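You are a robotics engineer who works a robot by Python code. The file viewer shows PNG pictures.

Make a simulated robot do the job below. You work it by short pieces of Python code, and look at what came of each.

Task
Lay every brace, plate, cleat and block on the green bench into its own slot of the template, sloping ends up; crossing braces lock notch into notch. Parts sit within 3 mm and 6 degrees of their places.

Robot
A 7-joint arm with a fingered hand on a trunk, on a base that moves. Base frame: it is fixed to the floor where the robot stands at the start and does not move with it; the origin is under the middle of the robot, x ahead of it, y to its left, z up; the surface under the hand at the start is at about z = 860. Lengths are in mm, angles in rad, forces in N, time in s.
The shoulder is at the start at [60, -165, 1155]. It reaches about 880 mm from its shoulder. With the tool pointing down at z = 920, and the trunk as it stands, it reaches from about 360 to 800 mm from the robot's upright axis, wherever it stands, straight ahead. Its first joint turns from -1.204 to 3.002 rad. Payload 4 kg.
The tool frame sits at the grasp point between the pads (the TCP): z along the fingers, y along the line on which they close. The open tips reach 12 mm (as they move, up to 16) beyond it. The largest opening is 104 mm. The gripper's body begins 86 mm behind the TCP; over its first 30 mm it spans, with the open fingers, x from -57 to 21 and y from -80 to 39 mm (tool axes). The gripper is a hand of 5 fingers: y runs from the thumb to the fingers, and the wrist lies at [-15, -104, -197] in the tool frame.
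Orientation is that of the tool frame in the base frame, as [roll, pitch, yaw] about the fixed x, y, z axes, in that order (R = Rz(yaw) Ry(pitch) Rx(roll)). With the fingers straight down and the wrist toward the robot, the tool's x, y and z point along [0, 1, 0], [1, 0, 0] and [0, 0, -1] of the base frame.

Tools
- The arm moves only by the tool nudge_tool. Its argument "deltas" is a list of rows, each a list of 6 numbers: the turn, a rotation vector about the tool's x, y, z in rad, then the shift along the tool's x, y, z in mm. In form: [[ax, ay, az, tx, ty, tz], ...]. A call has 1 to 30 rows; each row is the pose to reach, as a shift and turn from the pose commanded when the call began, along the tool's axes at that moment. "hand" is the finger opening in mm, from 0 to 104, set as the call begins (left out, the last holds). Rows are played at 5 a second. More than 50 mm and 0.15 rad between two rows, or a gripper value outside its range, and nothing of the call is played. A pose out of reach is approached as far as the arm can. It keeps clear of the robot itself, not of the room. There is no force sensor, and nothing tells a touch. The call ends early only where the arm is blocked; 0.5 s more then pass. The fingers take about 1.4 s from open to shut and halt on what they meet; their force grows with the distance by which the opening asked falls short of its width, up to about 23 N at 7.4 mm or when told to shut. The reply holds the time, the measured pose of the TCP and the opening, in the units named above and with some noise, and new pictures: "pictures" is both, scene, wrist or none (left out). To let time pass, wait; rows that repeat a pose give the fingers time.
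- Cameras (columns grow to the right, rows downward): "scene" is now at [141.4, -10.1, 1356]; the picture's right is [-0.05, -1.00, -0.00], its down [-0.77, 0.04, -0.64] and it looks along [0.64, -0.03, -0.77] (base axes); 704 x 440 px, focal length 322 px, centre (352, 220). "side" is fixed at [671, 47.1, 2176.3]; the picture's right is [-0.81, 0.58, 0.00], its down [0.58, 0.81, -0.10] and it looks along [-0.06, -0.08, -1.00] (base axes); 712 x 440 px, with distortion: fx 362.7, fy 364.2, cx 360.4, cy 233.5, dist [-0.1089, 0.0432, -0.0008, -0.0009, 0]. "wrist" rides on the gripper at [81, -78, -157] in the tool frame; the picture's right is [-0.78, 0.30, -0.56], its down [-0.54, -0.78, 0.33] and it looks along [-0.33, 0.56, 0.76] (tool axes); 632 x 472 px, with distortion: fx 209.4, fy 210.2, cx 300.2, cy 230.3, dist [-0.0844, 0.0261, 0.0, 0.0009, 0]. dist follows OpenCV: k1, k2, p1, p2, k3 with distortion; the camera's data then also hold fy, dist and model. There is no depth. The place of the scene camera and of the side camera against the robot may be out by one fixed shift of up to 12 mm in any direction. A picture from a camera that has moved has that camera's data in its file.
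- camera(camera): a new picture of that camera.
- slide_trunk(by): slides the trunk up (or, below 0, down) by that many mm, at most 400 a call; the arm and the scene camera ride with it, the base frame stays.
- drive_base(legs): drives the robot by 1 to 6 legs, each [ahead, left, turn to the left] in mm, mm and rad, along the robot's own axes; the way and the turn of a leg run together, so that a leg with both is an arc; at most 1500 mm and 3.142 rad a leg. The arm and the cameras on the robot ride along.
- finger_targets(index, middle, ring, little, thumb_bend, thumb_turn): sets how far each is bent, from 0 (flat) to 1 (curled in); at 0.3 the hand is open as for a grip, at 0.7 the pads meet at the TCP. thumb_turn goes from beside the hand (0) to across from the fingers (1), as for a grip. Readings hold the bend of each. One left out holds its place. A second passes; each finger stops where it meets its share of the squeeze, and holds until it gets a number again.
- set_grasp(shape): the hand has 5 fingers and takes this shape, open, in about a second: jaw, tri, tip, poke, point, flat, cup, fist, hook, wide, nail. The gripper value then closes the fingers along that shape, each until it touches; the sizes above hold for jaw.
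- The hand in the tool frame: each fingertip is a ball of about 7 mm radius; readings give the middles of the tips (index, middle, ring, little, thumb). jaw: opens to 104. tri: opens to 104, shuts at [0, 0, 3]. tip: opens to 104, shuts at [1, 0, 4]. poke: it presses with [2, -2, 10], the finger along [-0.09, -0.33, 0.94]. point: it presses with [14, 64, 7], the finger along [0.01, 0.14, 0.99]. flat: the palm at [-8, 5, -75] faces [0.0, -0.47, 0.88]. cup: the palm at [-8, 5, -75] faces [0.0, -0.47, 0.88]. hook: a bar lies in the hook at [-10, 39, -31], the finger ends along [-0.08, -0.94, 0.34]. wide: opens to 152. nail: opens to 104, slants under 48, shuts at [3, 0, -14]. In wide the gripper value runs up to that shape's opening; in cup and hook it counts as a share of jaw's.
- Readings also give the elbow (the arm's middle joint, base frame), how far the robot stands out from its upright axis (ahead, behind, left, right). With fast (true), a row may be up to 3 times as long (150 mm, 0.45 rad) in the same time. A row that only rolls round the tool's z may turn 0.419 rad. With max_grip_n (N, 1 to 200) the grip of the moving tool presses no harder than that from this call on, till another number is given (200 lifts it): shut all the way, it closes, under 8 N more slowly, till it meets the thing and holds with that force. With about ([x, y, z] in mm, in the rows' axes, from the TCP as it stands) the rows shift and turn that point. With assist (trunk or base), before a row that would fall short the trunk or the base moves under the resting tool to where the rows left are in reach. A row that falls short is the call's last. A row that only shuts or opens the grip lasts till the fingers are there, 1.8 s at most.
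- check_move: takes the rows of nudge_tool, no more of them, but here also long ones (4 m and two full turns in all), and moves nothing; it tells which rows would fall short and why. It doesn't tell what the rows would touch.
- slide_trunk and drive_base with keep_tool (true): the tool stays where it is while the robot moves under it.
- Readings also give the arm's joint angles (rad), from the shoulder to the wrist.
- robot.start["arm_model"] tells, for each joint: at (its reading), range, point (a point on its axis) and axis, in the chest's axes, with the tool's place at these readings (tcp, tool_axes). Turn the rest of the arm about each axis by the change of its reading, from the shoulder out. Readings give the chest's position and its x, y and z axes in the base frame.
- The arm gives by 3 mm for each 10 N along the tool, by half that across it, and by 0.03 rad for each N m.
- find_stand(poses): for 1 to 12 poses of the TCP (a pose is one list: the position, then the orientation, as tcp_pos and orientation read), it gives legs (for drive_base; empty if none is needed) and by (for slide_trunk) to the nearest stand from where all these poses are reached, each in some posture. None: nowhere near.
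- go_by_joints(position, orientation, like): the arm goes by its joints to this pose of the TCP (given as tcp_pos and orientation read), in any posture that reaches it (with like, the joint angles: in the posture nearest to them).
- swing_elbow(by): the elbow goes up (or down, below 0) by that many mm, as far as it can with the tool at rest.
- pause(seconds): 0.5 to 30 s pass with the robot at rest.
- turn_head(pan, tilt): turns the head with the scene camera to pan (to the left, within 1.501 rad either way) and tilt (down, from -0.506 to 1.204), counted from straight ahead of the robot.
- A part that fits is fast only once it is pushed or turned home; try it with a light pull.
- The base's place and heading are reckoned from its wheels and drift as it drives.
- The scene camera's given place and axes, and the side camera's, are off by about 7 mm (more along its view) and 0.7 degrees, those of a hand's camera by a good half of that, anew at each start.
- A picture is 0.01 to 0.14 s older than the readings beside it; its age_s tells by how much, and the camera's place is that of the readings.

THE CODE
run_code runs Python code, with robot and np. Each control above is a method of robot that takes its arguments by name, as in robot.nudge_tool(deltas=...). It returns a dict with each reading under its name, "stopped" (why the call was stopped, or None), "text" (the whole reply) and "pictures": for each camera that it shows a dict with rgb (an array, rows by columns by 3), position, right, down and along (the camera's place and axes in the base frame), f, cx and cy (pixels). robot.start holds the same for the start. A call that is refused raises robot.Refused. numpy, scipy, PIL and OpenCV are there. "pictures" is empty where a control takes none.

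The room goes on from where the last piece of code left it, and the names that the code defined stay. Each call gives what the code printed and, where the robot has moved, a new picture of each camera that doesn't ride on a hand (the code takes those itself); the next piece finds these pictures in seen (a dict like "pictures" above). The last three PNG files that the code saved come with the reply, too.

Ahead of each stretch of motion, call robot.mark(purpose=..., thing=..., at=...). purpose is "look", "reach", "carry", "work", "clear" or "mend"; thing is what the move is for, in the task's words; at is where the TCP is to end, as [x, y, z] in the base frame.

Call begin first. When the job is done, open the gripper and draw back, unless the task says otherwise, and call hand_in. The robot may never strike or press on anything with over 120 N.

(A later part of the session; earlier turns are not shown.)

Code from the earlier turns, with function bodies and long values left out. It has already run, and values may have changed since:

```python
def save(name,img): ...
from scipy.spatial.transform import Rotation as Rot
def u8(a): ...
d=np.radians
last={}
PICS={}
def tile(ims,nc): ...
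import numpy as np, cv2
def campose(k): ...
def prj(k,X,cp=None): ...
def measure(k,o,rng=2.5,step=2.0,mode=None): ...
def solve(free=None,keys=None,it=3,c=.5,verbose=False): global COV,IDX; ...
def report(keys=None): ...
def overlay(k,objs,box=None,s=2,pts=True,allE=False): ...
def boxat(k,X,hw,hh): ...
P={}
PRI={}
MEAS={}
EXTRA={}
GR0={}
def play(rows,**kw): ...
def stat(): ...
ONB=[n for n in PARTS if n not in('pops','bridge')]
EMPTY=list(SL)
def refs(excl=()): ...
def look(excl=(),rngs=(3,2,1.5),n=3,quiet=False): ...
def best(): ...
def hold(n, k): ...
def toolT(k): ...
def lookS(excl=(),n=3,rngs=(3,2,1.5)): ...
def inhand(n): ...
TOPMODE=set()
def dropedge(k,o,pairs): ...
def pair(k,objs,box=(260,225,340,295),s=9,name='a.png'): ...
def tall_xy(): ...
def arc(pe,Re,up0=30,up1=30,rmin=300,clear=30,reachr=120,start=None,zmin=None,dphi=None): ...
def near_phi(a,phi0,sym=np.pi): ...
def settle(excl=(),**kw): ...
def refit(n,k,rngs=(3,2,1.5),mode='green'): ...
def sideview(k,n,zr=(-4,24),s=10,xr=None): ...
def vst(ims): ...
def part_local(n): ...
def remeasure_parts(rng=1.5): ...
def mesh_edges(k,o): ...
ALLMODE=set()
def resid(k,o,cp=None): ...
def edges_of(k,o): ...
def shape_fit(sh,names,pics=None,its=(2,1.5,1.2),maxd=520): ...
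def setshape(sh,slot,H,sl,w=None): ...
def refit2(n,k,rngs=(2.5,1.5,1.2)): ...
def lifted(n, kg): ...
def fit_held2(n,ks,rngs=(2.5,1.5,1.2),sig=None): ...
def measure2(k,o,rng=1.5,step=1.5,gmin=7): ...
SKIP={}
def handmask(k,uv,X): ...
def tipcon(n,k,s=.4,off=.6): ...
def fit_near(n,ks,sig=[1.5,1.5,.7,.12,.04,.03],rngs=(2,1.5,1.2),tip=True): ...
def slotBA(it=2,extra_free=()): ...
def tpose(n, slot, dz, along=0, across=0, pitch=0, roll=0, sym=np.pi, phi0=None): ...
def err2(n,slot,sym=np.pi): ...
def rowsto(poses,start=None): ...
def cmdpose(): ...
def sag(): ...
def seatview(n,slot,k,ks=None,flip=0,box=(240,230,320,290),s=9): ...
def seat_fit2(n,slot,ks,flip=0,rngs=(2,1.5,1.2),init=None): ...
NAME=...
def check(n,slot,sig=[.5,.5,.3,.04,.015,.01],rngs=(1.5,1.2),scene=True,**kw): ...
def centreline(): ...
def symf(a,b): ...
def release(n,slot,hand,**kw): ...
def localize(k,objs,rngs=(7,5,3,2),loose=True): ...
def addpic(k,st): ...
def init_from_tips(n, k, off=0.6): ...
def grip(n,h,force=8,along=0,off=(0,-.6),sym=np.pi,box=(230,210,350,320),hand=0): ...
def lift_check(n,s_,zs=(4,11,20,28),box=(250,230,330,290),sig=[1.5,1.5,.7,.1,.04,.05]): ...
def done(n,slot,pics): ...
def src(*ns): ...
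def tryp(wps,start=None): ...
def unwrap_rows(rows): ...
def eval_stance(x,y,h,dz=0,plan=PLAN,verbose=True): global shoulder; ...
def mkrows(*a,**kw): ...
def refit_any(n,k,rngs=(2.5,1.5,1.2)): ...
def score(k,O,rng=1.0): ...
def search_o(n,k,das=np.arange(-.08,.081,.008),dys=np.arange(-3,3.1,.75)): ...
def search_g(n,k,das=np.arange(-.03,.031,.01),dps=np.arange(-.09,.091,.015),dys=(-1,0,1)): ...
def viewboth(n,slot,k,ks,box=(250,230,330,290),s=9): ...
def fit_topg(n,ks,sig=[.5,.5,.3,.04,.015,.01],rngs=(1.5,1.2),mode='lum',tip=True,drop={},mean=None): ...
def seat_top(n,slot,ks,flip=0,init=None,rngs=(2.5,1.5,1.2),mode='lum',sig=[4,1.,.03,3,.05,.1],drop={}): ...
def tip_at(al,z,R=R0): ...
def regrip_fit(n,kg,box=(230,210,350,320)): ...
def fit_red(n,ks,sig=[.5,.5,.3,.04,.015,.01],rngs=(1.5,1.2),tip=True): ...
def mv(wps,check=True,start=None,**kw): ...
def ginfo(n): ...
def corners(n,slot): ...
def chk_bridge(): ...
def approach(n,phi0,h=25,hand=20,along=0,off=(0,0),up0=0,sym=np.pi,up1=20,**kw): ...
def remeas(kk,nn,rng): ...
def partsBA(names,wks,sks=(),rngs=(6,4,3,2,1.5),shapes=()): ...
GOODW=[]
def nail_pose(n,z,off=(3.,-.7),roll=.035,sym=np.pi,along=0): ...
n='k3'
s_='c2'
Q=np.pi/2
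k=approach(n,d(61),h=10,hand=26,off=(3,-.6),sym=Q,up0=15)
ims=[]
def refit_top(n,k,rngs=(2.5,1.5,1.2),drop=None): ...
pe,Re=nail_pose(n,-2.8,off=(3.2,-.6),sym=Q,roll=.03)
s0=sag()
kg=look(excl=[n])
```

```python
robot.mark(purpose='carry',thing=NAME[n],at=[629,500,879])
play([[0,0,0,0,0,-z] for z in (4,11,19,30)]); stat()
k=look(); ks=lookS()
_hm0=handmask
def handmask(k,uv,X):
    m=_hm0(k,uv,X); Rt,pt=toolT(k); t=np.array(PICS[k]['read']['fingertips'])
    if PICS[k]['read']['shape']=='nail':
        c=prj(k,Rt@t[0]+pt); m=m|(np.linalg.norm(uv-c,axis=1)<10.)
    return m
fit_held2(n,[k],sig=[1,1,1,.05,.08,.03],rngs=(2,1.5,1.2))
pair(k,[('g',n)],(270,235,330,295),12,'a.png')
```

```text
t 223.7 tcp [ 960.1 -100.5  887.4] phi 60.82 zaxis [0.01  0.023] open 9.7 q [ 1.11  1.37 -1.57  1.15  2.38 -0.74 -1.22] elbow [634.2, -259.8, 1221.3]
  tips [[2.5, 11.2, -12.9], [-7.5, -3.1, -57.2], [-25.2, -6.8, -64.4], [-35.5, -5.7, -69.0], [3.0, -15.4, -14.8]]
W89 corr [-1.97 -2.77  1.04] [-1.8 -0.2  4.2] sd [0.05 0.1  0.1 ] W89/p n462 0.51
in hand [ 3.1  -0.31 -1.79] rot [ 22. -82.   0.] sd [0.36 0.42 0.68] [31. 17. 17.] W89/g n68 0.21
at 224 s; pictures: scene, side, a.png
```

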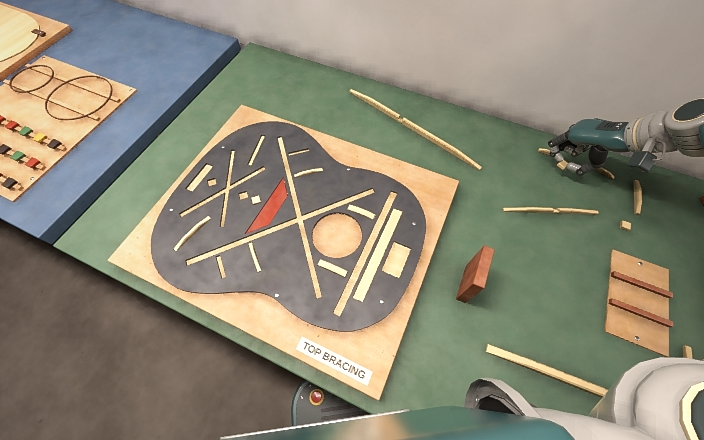

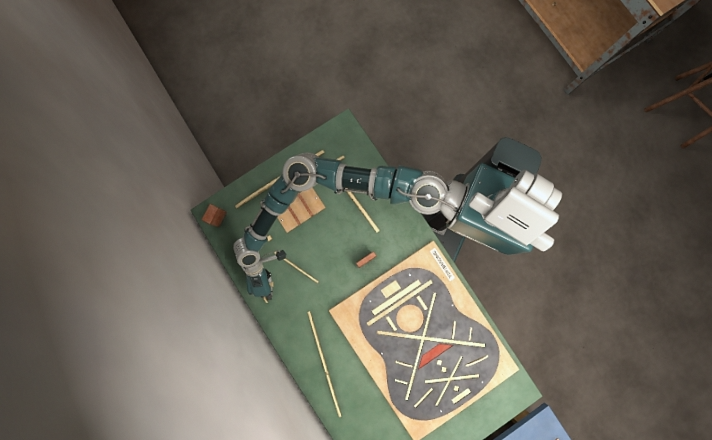

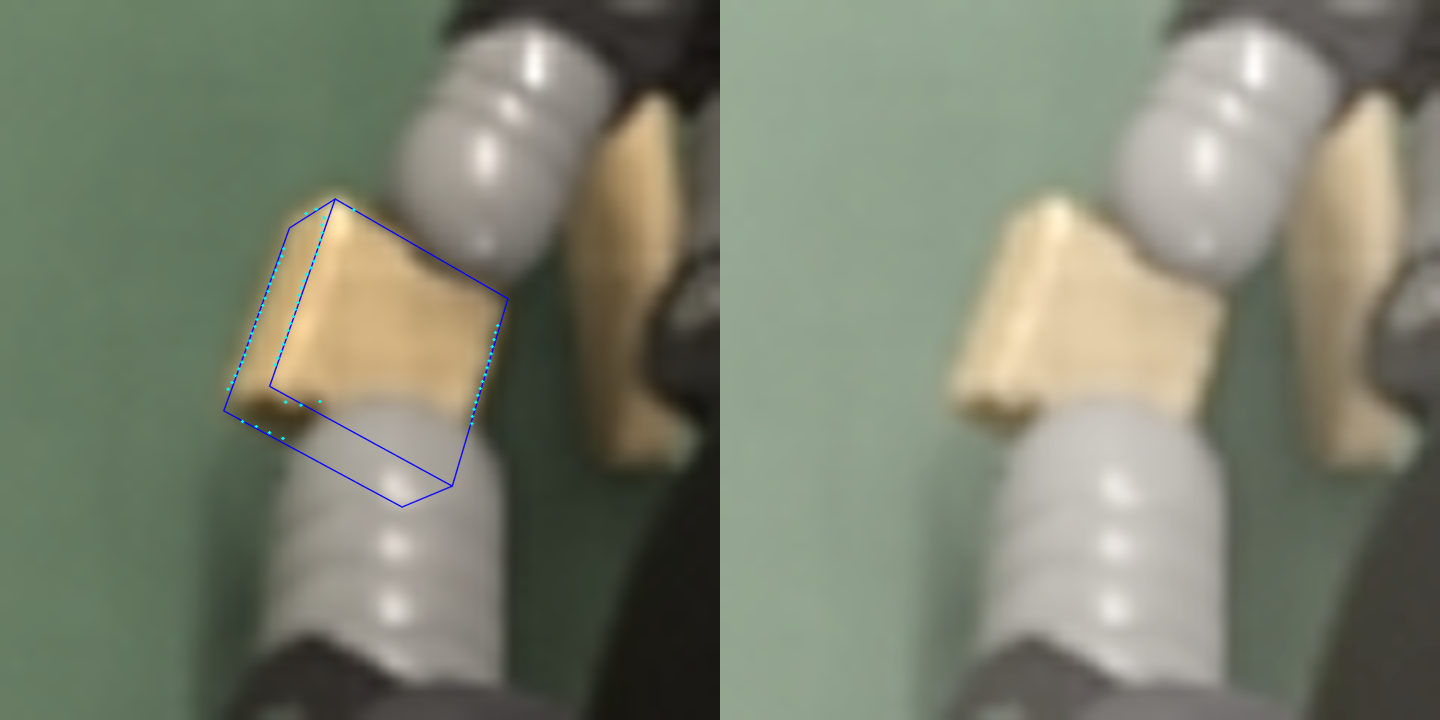

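```python
PIT=.10; ROL=.0
pe,Re=tpose(n,s_,12,0,0,PIT,ROL,phi0=d(133),sym=Q); w=arc(pe,Re,up0=0,up1=15); print(np.array([q[0] for q in w]).round(0)[[0,1,2,6,-3,-2,-1]],Re[:,2])
mv(w); stat()
k=settle(excl=[s_]); ks=lookS(excl=[s_],n=6)
fit_held2(n,[k],sig=[1,1,1,.05,.1,.03],rngs=(2,1.5,1.2)); e=err2(n,s_,sym=Q)
pair(k,[('g',n),('s',s_)],(270,235,330,295),12,'a.png'); pair(ks,[('g',n),('s',s_)],boxat(ks,[*P['s_'+s_][:2],890],16,16),20,'c.png')
```

```text
[[946. -48. 895.]
 [932.  10. 903.]
 [914.  68. 909.]
 [813. 284. 922.]
 [671. 460. 910.]
 [631. 502. 905.]
 [631. 502. 890.]] [-0.002  0.028 -1.   ]
25 rows
t 229.8 tcp [633.1 504.  890.6] phi 133.16 zaxis [-0.003  0.027] open 9.6 q [ 1.31  0.15 -1.69  1.18  1.94 -0.87 -1.  ] elbow [700.9, 119.7, 1167.9]
  tips [[2.5, 11.2, -12.9], [-7.5, -3.1, -57.2], [-25.6, -4.8, -64.3], [-35.5, -5.7, -69.0], [3.9, -13.7, -15.4]]
W90 corr [-1.31 -4.32 -0.14] [1.3 0.9 0.8] sd [0.02 0.02 0.04] W90/s n1015 0.11
in hand [ 3.43 -0.22 -1.45] rot [  23. -135.   36.] sd [0.51 0.54 0.75] [34. 31. 20.] W90/g n38 0.15
ERR along -1.02 across -1.90 (ends +-1.63/--2.18) h 12.02 (ends 10.78/13.27) yaw 33.5 pitch 151 roll -5
at 230 s; pictures: scene, side, a.png, c.png
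```

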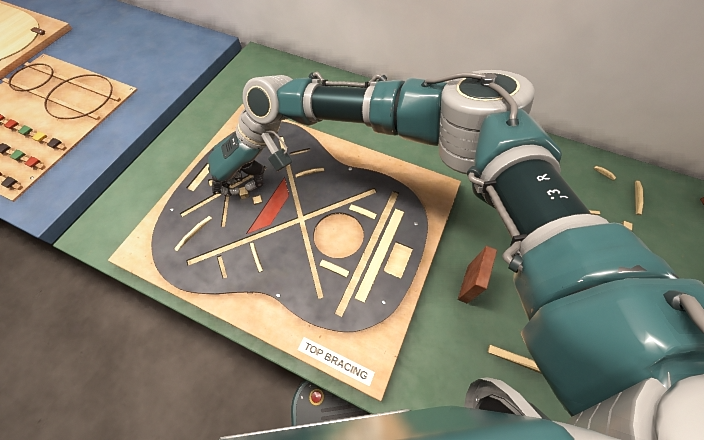

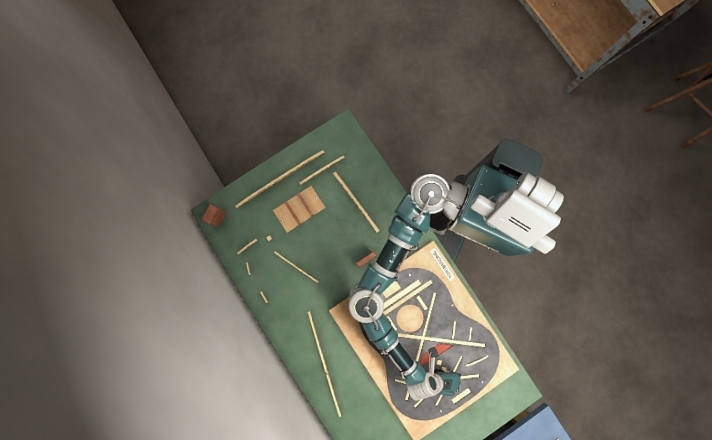

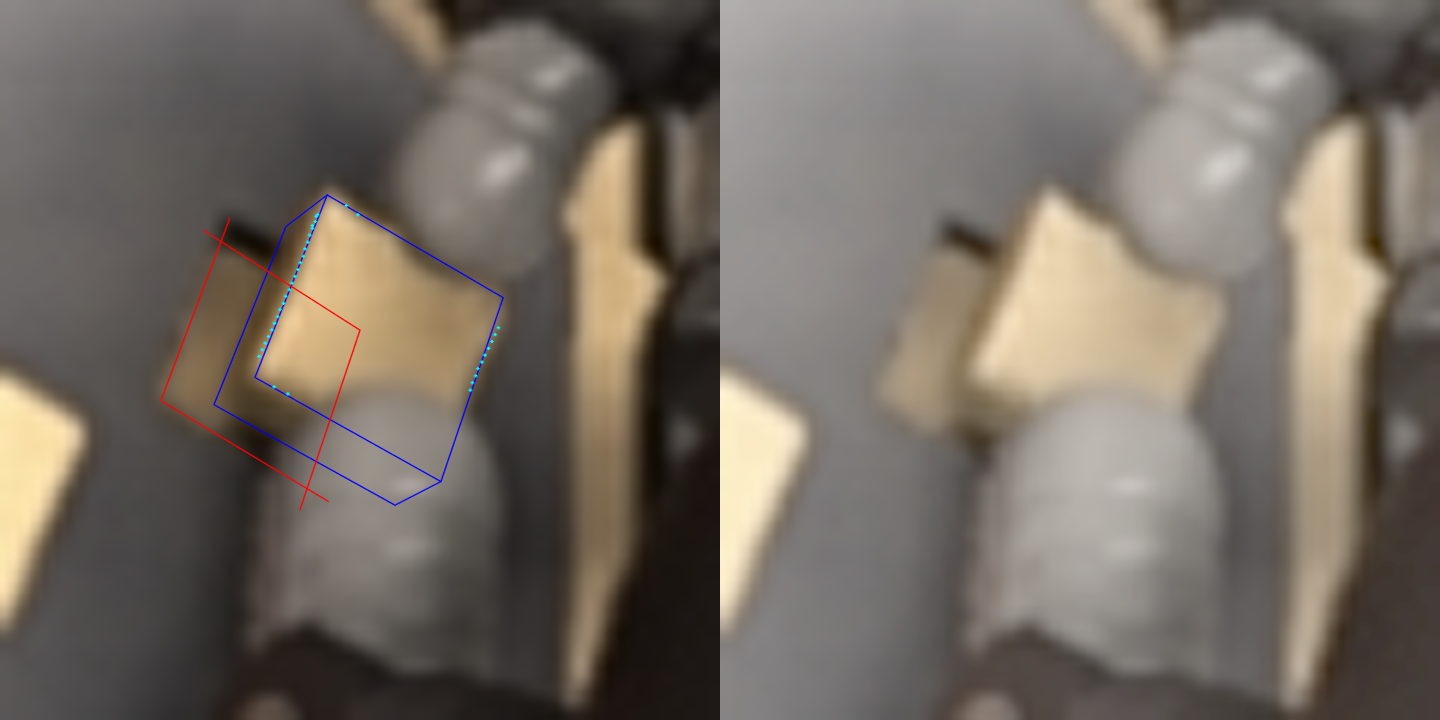

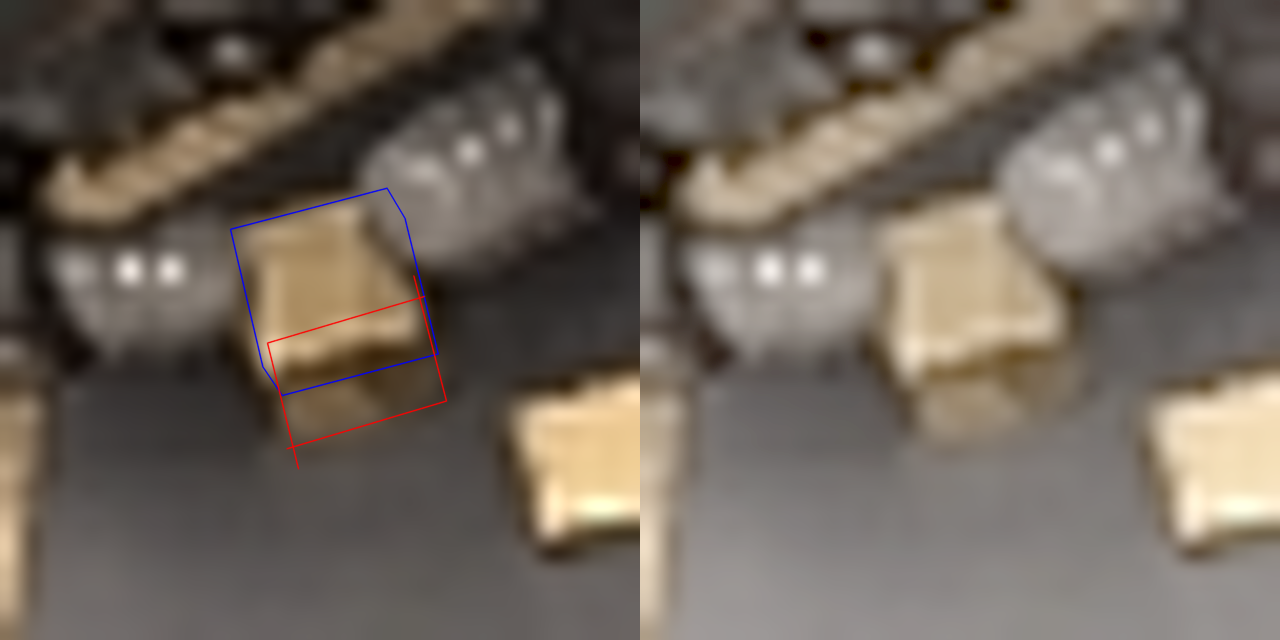

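```python
def ballmask(k,uv):
    # fingertip balls in a scene picture
    Rt,pt=toolT(k); t=np.array(PICS[k]['read']['fingertips']); m=np.zeros(len(uv),bool); pos=campose(k)[1]
    for i in (0,4):
        X=Rt@t[i]+pt; m|=np.linalg.norm(uv-prj(k,X),axis=1)<(7.8*322/np.linalg.norm(X-pos)+.6)
    return m
def fit_cleat(n,k,ks,sig=[.7,.7,.7,.05,.08,.03],rngs=(1.5,1.2,1.)):
    G=('g',n); PRI['g_'+n][0][:]=P['g_'+n]; PRI['g_'+n][1][:]=sig; tipcon(n,k,s=.6,off=.8)
    for rng in rngs:
        TOPMODE.discard((k,G)); measure2(k,G,rng,1.)
        ALLMODE.discard((ks,G)); TOPMODE.add((ks,G)); measure(ks,G,rng,.7,'lum'); m=MEAS[(ks,G)]; MEAS[(ks,G)]=m[~ballmask(ks,m[:,3:5])]
        solve(free=['g_'+n],keys=[(k,G),(ks,G)],c=.35)
    EXTRA.pop(('tipcon',n)); ginfo(n); report([(k,G),(ks,G)])
def viewcleat(n,s_,k,ks):
    pair(k,[('g',n),('s',s_)],(270,235,330,295),12,'a.png'); pair(ks,[('g',n),('s',s_)],boxat(ks,[*P['s_'+s_][:2],886],14,14),22,'c.png')
fit_cleat(n,k,ks); e=err2(n,s_,sym=Q)
PIT=.14
mv([tpose(n,s_,6.3,-.3,0,PIT,0,sym=Q)],vmax=3,wmax=.03); stat()
k=settle(excl=[s_]); ks=lookS(excl=[s_],n=6); fit_cleat(n,k,ks); e=err2(n,s_,sym=Q); viewcleat(n,s_,k,ks)
```

```text
in hand [ 3.42 -0.34 -1.45] rot [  28. -138.   52.] sd [0.34 0.39 0.48] [31. 26. 18.]
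W90/g n44 0.12; S61/g n17 0.42
ERR along -1.02 across -2.01 (ends +-1.62/--2.41) h 12.02 (ends 10.76/13.29) yaw 48.4 pitch 154 roll -2
3 rows
t 231.2 tcp [629.9 507.  884.9] phi 135.72 zaxis [-0.011  0.017] open 9.6 q [ 1.29  0.12 -1.67  1.13  1.96 -0.92 -1.07] elbow [693.2, 129.2, 1160.3]
  tips [[3.3, 11.8, -12.3], [-7.5, -3.1, -57.2], [-25.6, -4.8, -64.3], [-35.5, -5.7, -69.0], [3.6, -14.4, -16.0]]
W91 corr [-1.68 -5.23 -0.31] [-0.4 -0.9  2.6] sd [0.02 0.02 0.04] W91/s n1016 0.11
in hand [ 3.1  -0.98 -1.33] rot [  60. -112.   30.] sd [0.34 0.4  0.49] [31. 24. 19.]
W91/g n49 0.19; S62/g n17 0.58
ERR along -0.34 across -0.72 (ends +-0.88/--0.57) h 5.83 (ends 4.87/6.80) yaw -19.1 pitch 117 roll 37
at 232 s; pictures: scene, side, a.png, c.png
```

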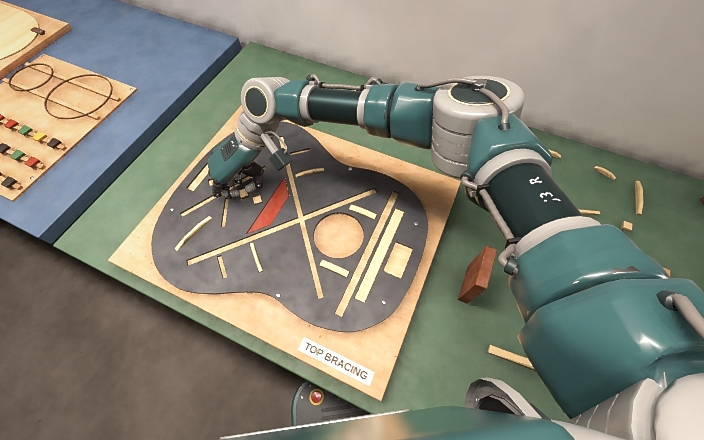

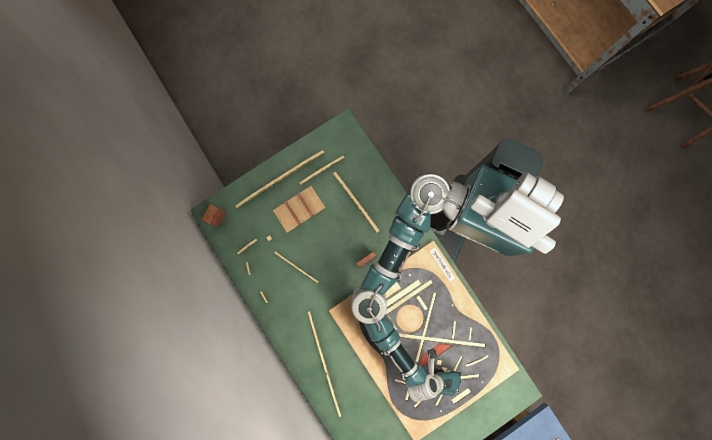

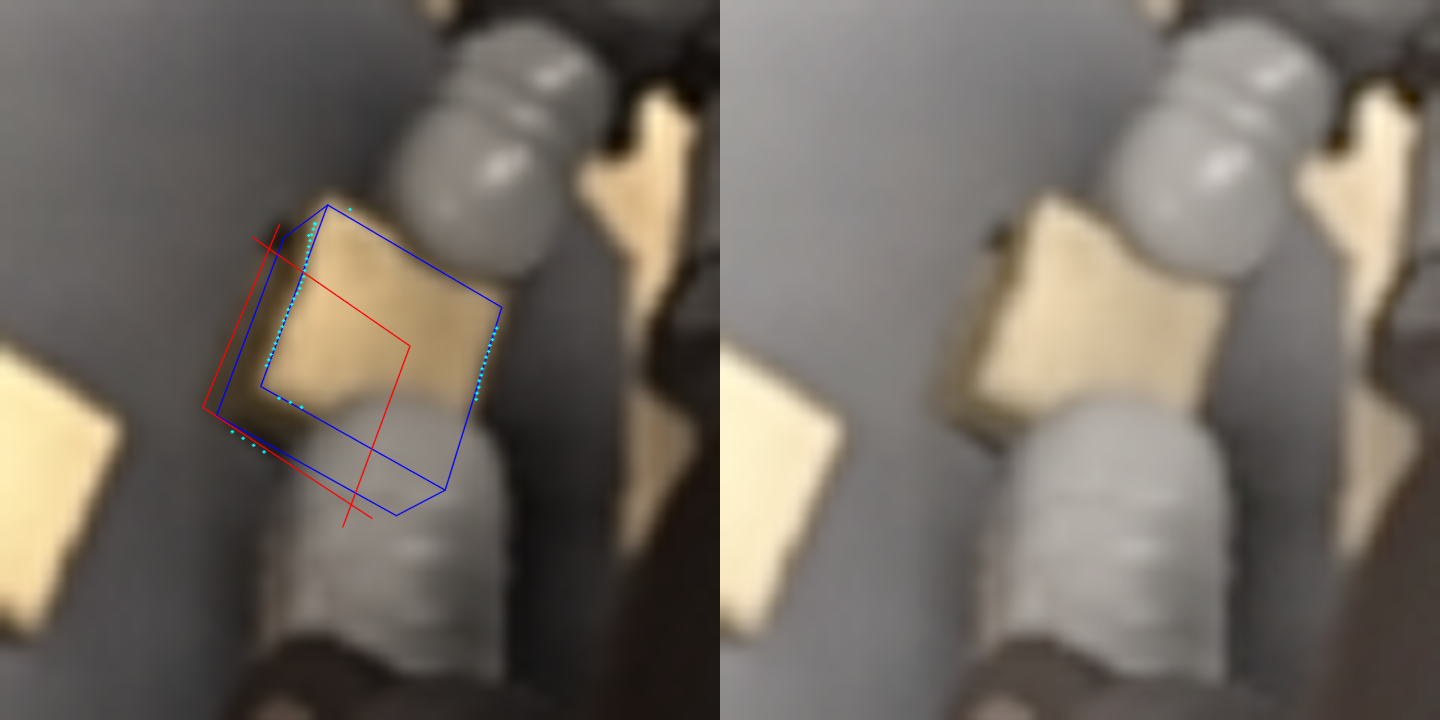

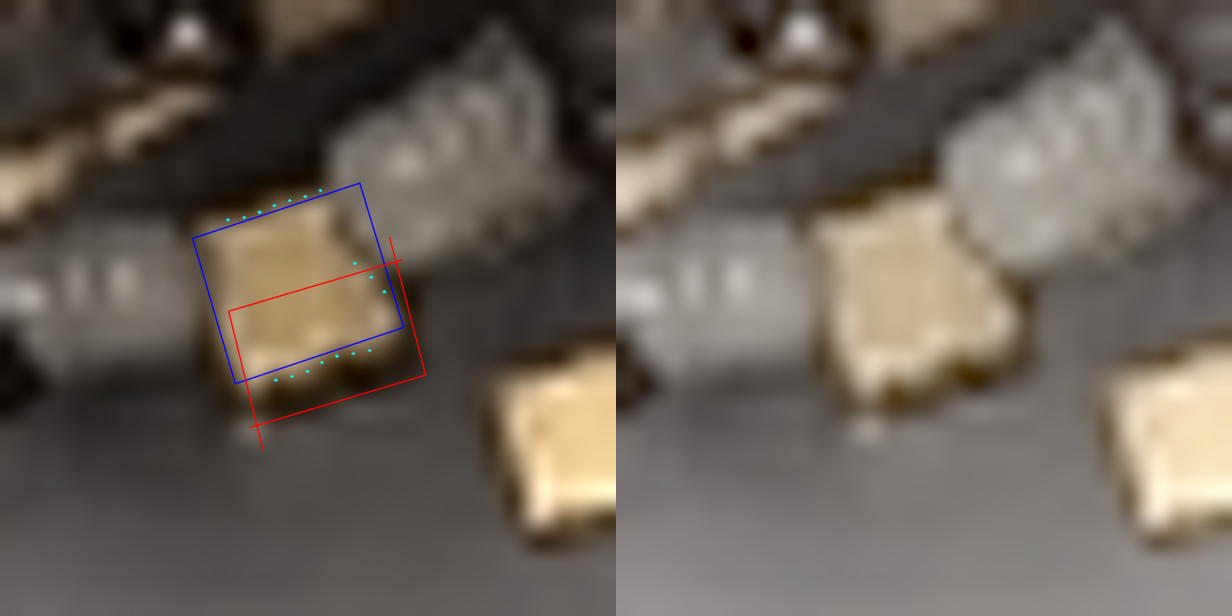

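```python
P['g_'+n][1]+=.45
play(rowsto([tpose(n,s_,h_,a_,0,p_,0.02,sym=Q) for h_,a_,p_ in((4.9,-.4,.12),(3.9,.1,.11),(2.8,.2,.07),(1.6,.1,.03))])); stat(); print(sag().round(1))
k=settle(excl=[s_]); ks=lookS(excl=[s_],n=6); SKIP['g']=[(0,1),(1,2),(2,3),(0,3),(0,4),(1,5),(2,6),(3,7)]; fit_cleat(n,k,ks,sig=[.7,.7,1,.08,.1,.03],rngs=(2,1.5,1.2)); SKIP.pop('g'); e=err2(n,s_,sym=Q); viewcleat(n,s_,k,ks)
```

```text
t 233.1 tcp [630.  506.1 881.4] phi 134.66 zaxis [-0.087 -0.027] open 9.6 q [ 1.26  0.09 -1.64  1.03  2.02 -1.   -1.1 ] elbow [686.2, 138.2, 1150.5]
  tips [[2.6, 10.7, -13.5], [-7.5, -3.1, -57.2], [-25.6, -4.8, -64.3], [-35.5, -5.7, -69.0], [3.6, -14.4, -16.0]]
[ 0.3 -0.1  1.7]
W92 corr [-0.95 -4.19 -0.21] [ 1.   0.6 -0.1] sd [0.02 0.02 0.04] W92/s n962 0.10
in hand [ 3.47 -0.54 -1.18] rot [  8. -90.  34.] sd [0.36 0.43 0.56] [33. 24. 20.]
W92/g n43 0.10; S63/g n16 0.63
ERR along 0.47 across -0.27 (ends +-0.25/--0.29) h 2.07 (ends 2.02/2.12) yaw 2.8 pitch 6 roll -32
at 234 s; pictures: scene, side, a.png, c.png
```

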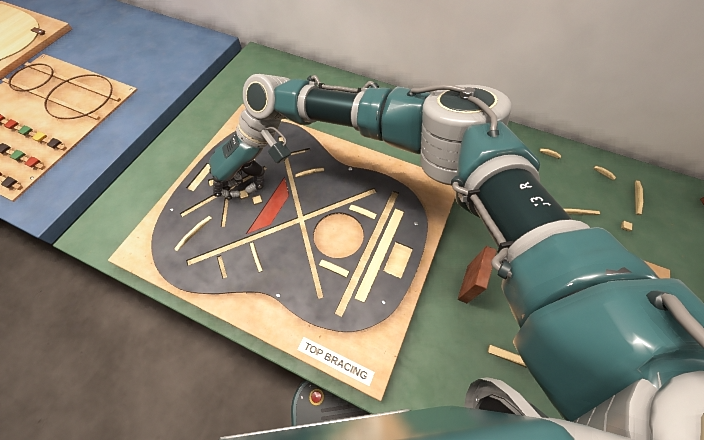

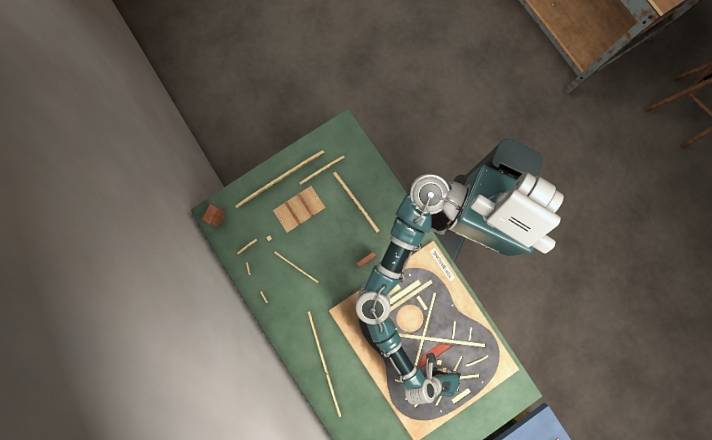

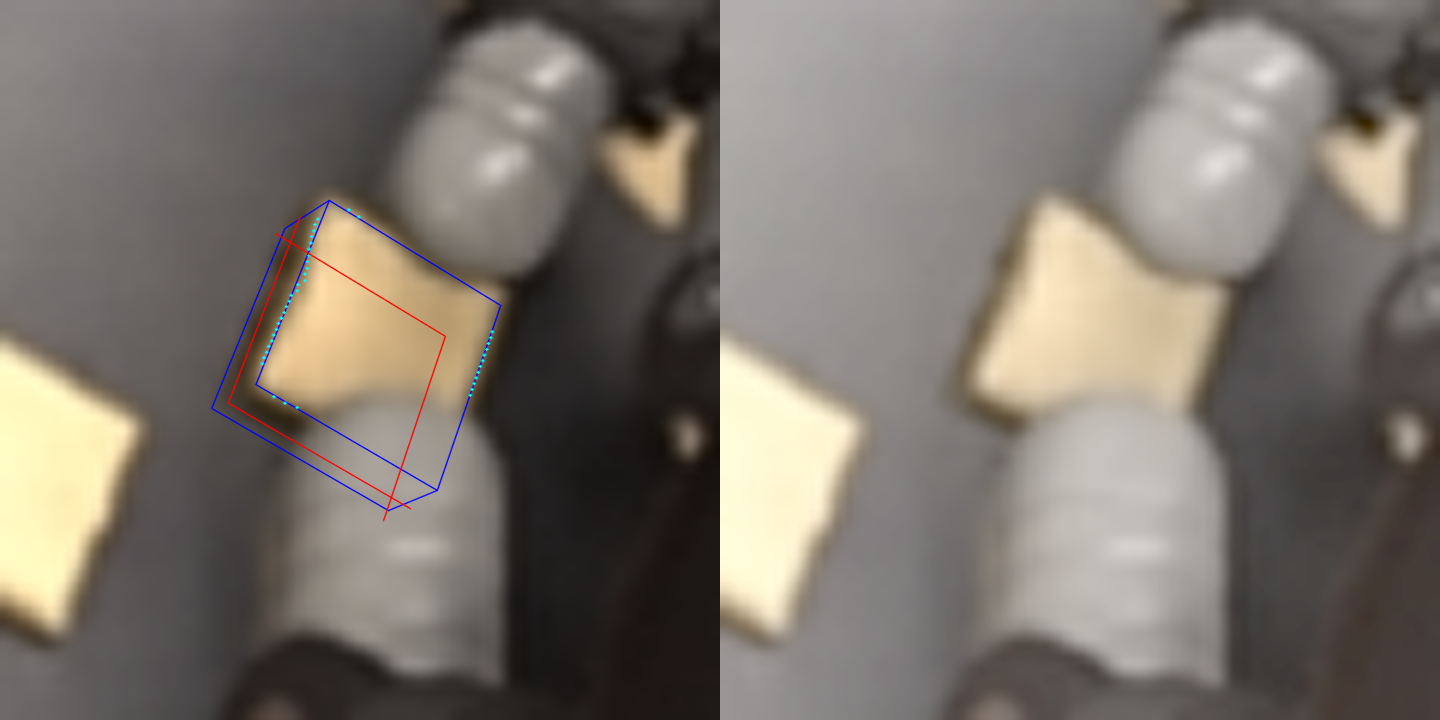

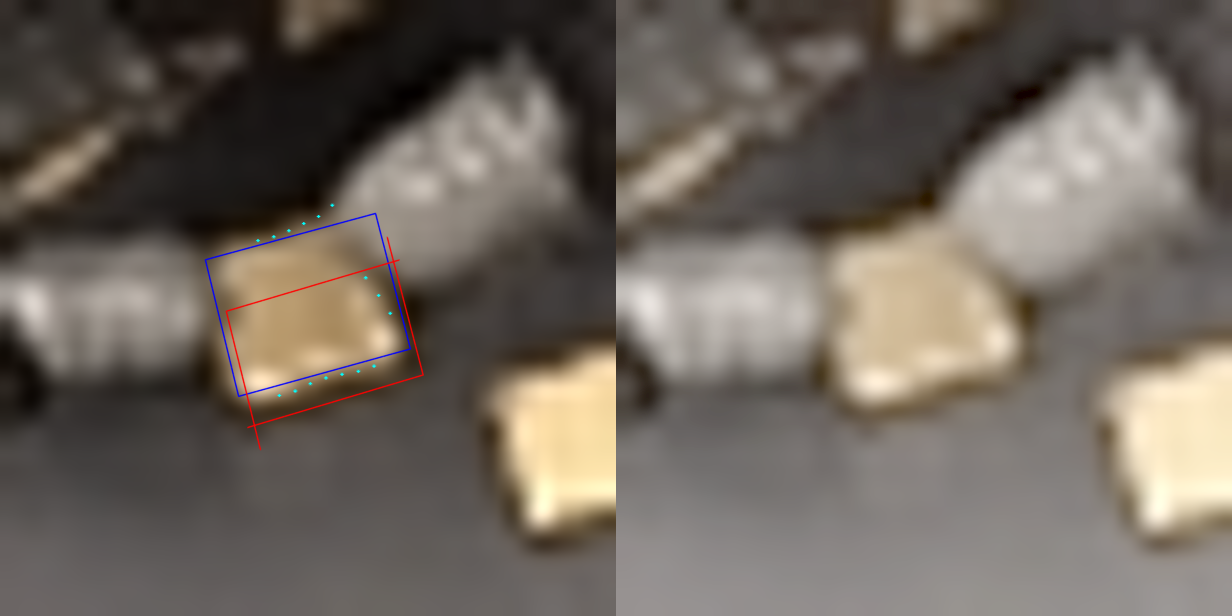

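```python
robot.mark(purpose='clear',thing=NAME[n],at=list(best()[0]+[0,0,20]))
p0,R0=best(); play(rowsto([(p0,R0),(p0+[0,0,4],R0),(p0+[0,0,14],R0)]),hand=26)
k=look(excl=[s_]); ks=lookS(excl=[s_],n=4)
def flipfor(n,slot,sym=np.pi):
    Ro=best()[1]@inhand(n)[0]; a=np.arctan2(Ro[1,0],Ro[0,0])-P['s_'+slot][2]; return np.round(a/sym)*sym
O=seat_top(n,s_,[k],flip=0,sig=[.5,.5,.02,2,.08,.08]); pair(k,[O],(255,240,315,300),12,'a.png'); pair(ks,[O],boxat(ks,[*P['s_'+s_][:2],886],20,20),16,'c.png')
```

```text
W93 corr [-1.57 -4.11 -1.42] [-0.1  0.7  1.8] sd [0.02 0.03 0.04] W93/s n994 0.10
SEAT k3 along 0.06 across -0.18 dz 1.03 (ends 0.99 1.06) yaw 8 roll 12 sd dz 0.68 end 0.23 W93/p n37 0.15
at 235 s; pictures: scene, side, a.png, c.png
```

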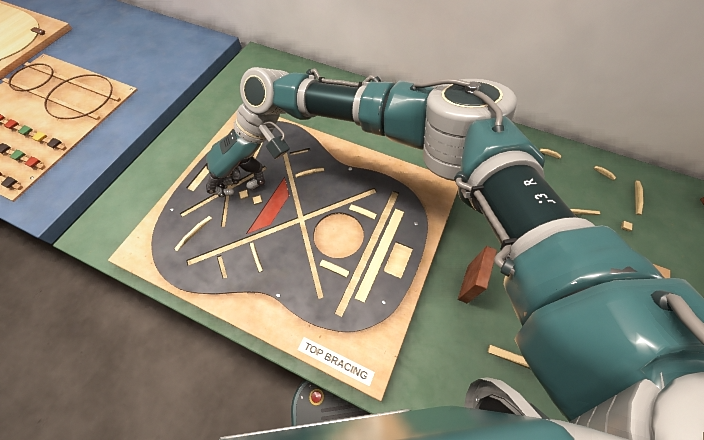

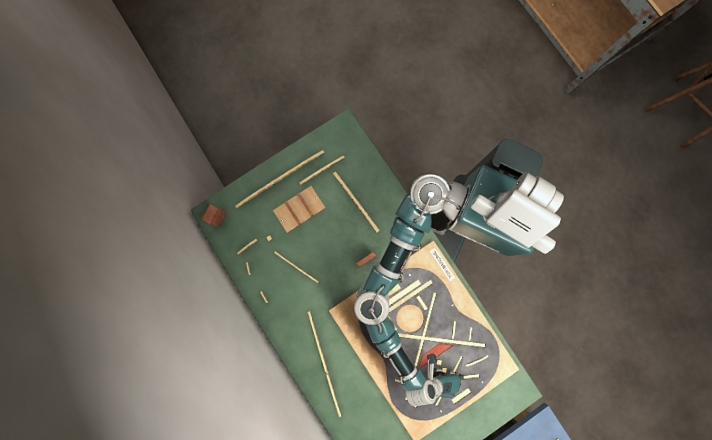

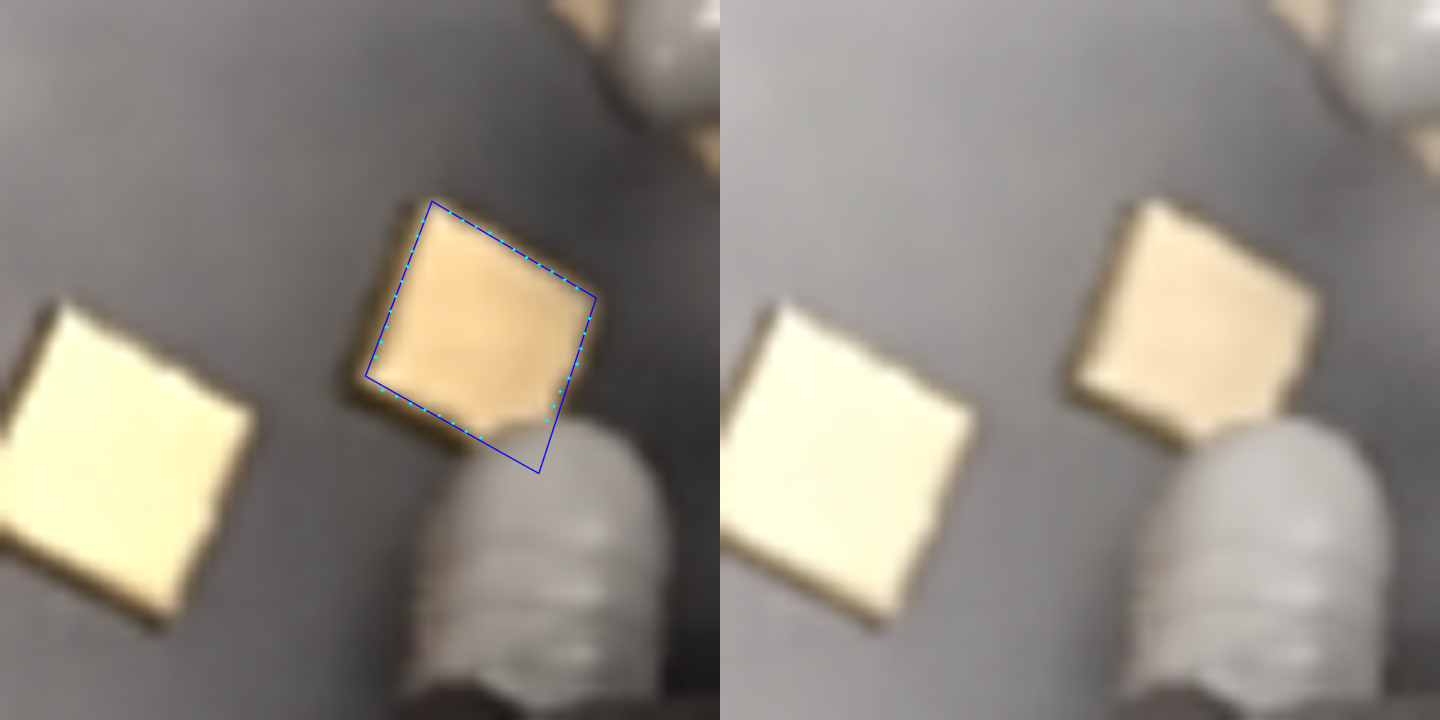

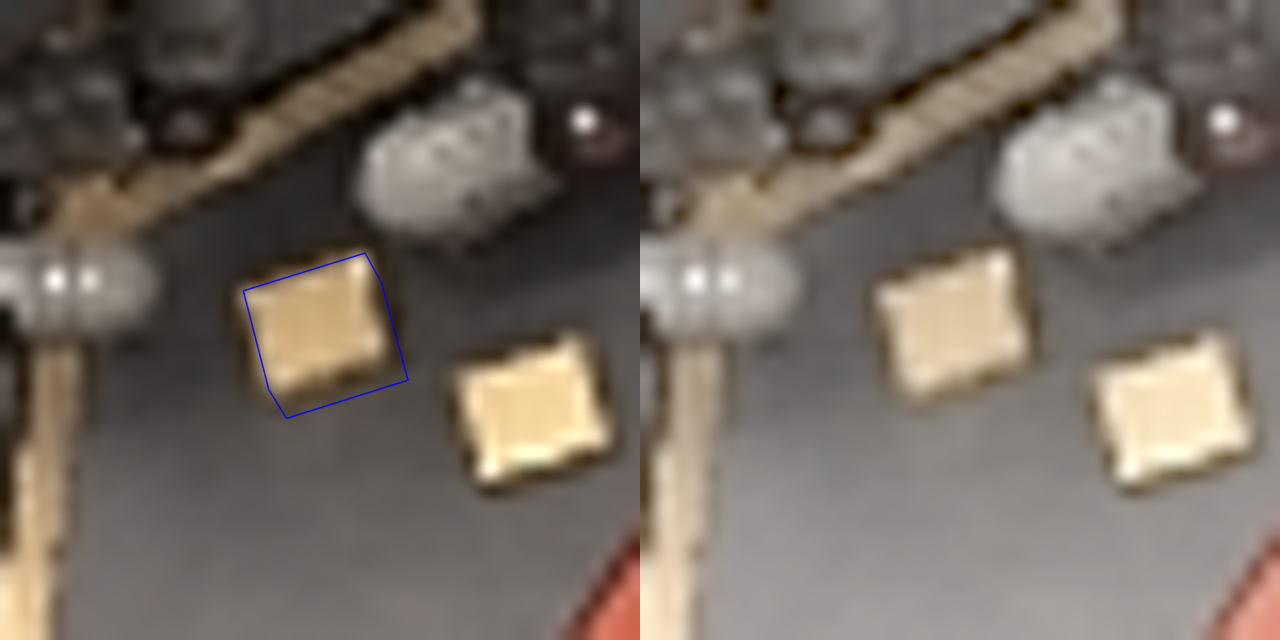

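```python
O=seat_top('k1','c3',[k],flip=0,sig=[.5,.5,.02,2,.08,.08]); done(n,s_,[k,ks])
n='k2'; s_='c1'
k=approach(n,d(87),h=10,hand=26,off=(3.2,-.6),sym=Q,up0=15)
ks=lookS()
save('a.png',overlay(k,refs(),None,2)); pair(k,[('p',n)],(260,230,330,300),10,'b.png'); print(best()[0])
```

```text
SEAT k1 along 0.07 across -0.04 dz 0.18 (ends 0.22 0.13) yaw 5 roll -16 sd dz 0.78 end 0.24 W93/p n51 0.09
29 rows
t 241.9 tcp [ 875.4 -244.3  870.6] phi 86.66 zaxis [0.004 0.001] open 25.4 q [ 0.9   1.47 -1.54  0.89  2.64 -1.21 -1.98] elbow [605.7, -280.4, 1225.4]
  tips [[2.4, 20.7, -13.1], [-8.9, -4.3, -47.3], [-24.6, -7.2, -56.3], [-36.2, -7.5, -62.0], [2.2, -21.2, -14.8]]
W94 corr [-3.08 -2.03  0.29] [2.5 1.4 1.7] sd [0.26 0.19 0.33] W94/p n226 0.39; W94/s n2 1.26
refit k2 [-0.727  0.78   0.01   0.     0.     0.   ] W94/p n40 0.16
off [-0.59  0.52  0.13]
[ 875.303 -247.311  870.213]
at 242 s; pictures: scene, side, a.png, b.png
```

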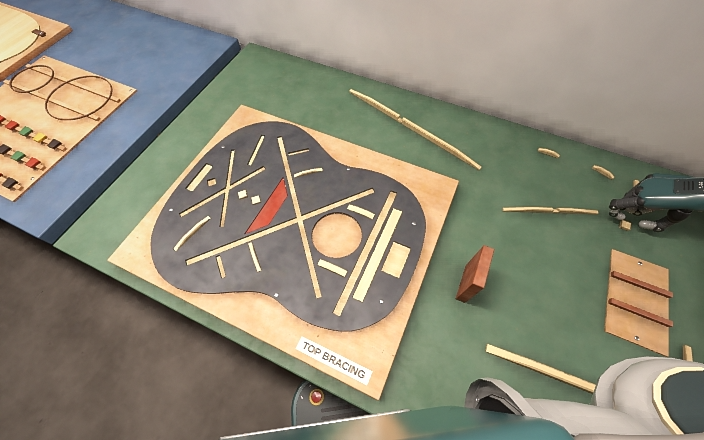

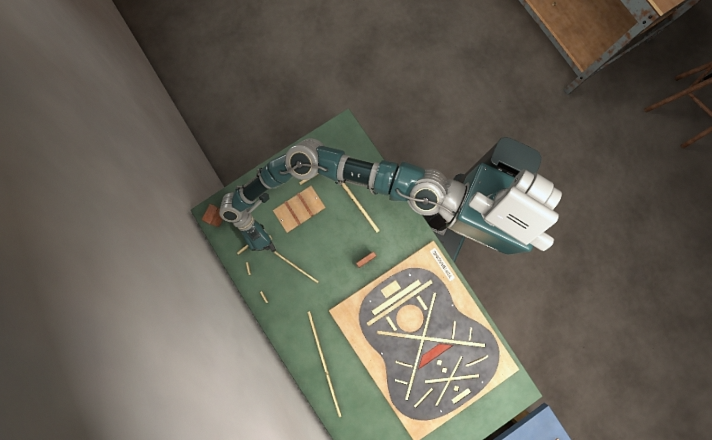

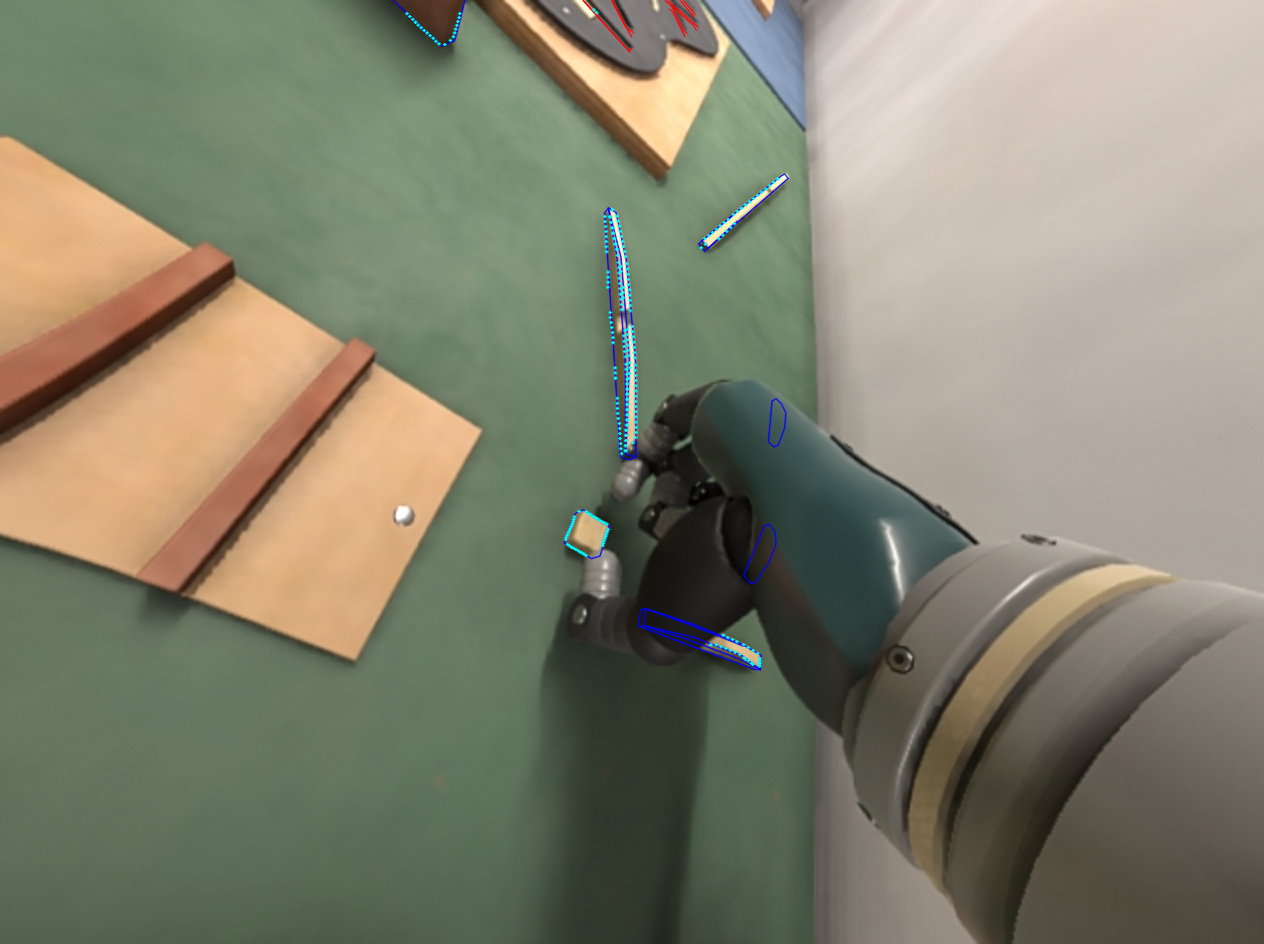

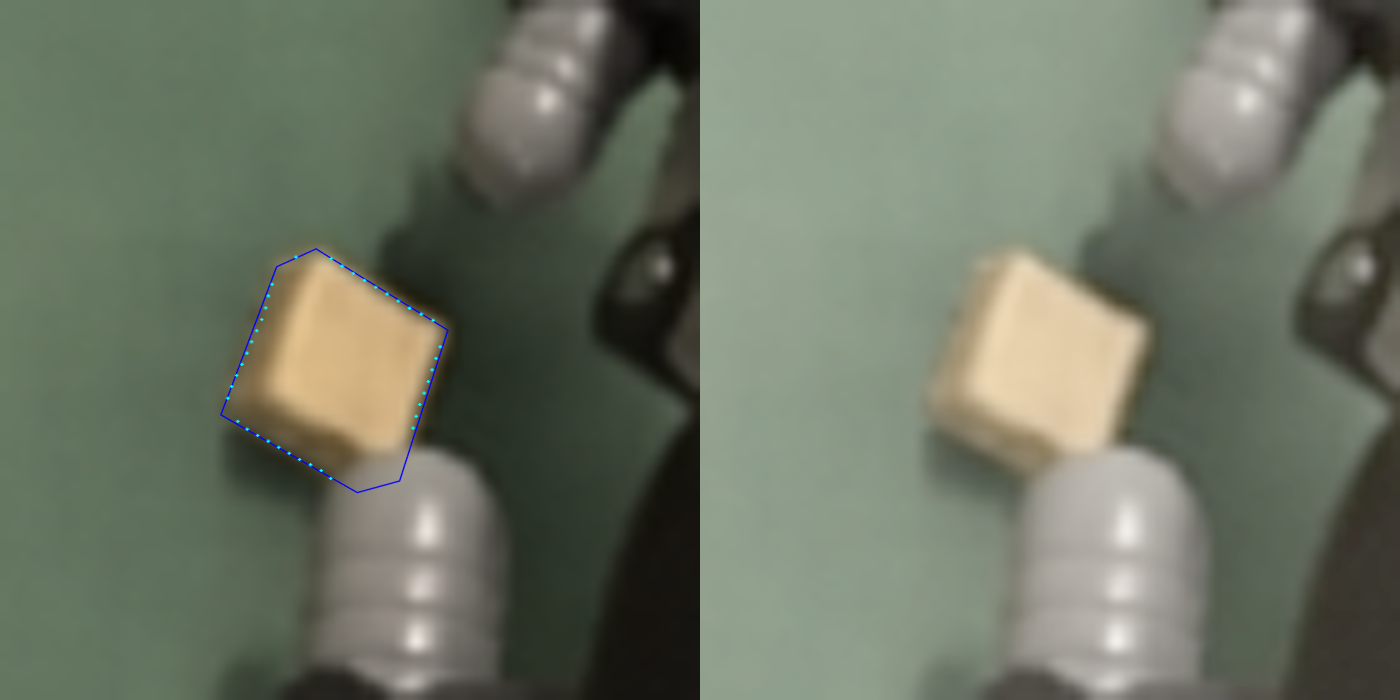

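```python
REFX=['rack']
def refs(excl=()): return [('p',a) for a in ONB+REFX if a not in excl]+[('s',a) for a in EMPTY if a not in excl]
print(localize(k,refs([n]),(2,1.5,1.2),loose=False)); refit(n,k); print(best()[0])
pe,Re=nail_pose(n,-2.8,off=(3.2,-.7),sym=Q,roll=.03)
mv([(pe+[0,0,5],Re),(pe,Re)],vmax=6,rad=0); s0=sag()
play([[0,0,0,0,0,0]],hand=0,max_grip_n=5); stat(); print('sag',s0.round(1),sag().round(1))
kg=look(excl=[n]); print(best()[0][2]-P['bz'][0])
refit2(n,kg)
hold(n,kg); print('in hand',P['g_'+n][:3],Rot.from_matrix(GR0[n]).as_euler('xyz')); pair(kg,[('p',n)],(270,235,330,295),12,'b.png'); lifted(n,kg)
if 8<last['opening']<13:
    robot.mark(purpose='carry',thing=NAME[n],at=[631,580,879])
    play([[0,0,0,0,0,-z] for z in (4,11,19,30)]); stat()
    k=look(); fit_held2(n,[k],sig=[1,1,1,.05,.08,.03],rngs=(2,1.5,1.2))
    pair(k,[('g',n)],(270,235,330,295),12,'a.png')
```

```text
(array([-3.415, -3.092,  1.851, -0.004,  0.006,  0.002]), array([0.046, 0.043, 0.102, 0.001, 0.001, 0.   ]))
refit k2 [ 0.383 -0.403 -0.003  0.     0.     0.   ] W94/p n39 0.13
[ 874.958 -248.381  871.768]
4 rows
t 245.3 tcp [ 876.9 -244.2  857.4] phi 86.62 zaxis [0.007 0.036] open 10.3 q [ 0.85  1.42 -1.53  0.8   2.72 -1.24 -2.05] elbow [612.3, -277.6, 1212.4]
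  tips [[3.4, 12.3, -12.5], [-8.4, -3.2, -52.9], [-25.0, -6.8, -59.7], [-36.2, -7.6, -65.7], [2.5, -14.9, -14.6]]
sag [ 0.2 -0.4 -0.3] [ 1.9 -0.2  0.1]
W95 corr [-2.72 -2.    0.08] [1.2 0.2 2.2] sd [0.05 0.14 0.21] W95/p n420 0.18; W95/s n2 1.37
-3.3655267163808276
refit k2 [-0.777 -0.193 -0.009] W95/p n31 0.19
in hand [ 4.257 -1.182 -3.42 ] [ 3.107 -0.003 -3.138]
t 247.3 tcp [ 876.6 -243.9  887. ] phi 86.67 zaxis [0.006 0.035] open 9.4 q [ 0.89  1.48 -1.5   0.89  2.66 -1.25 -1.98] elbow [602.8, -287.7, 1229.5]
  tips [[2.7, 11.0, -12.8], [-8.9, -3.0, -56.6], [-24.9, -5.9, -64.1], [-36.9, -6.2, -69.4], [1.8, -15.0, -14.4]]
W96 corr [-1.5  -2.14  0.09] [-0.3  3.2  1.1] sd [0.06 0.12 0.21] W96/p n410 0.20; W96/s n23 0.44
in hand [ 3.35 -1.92 -3.57] rot [-10.   0.   1.] sd [0.45 0.55 0.84] [36. 75. 20.] W96/g n26 0.12
at 247 s; pictures: scene, side, b.png, a.png
```

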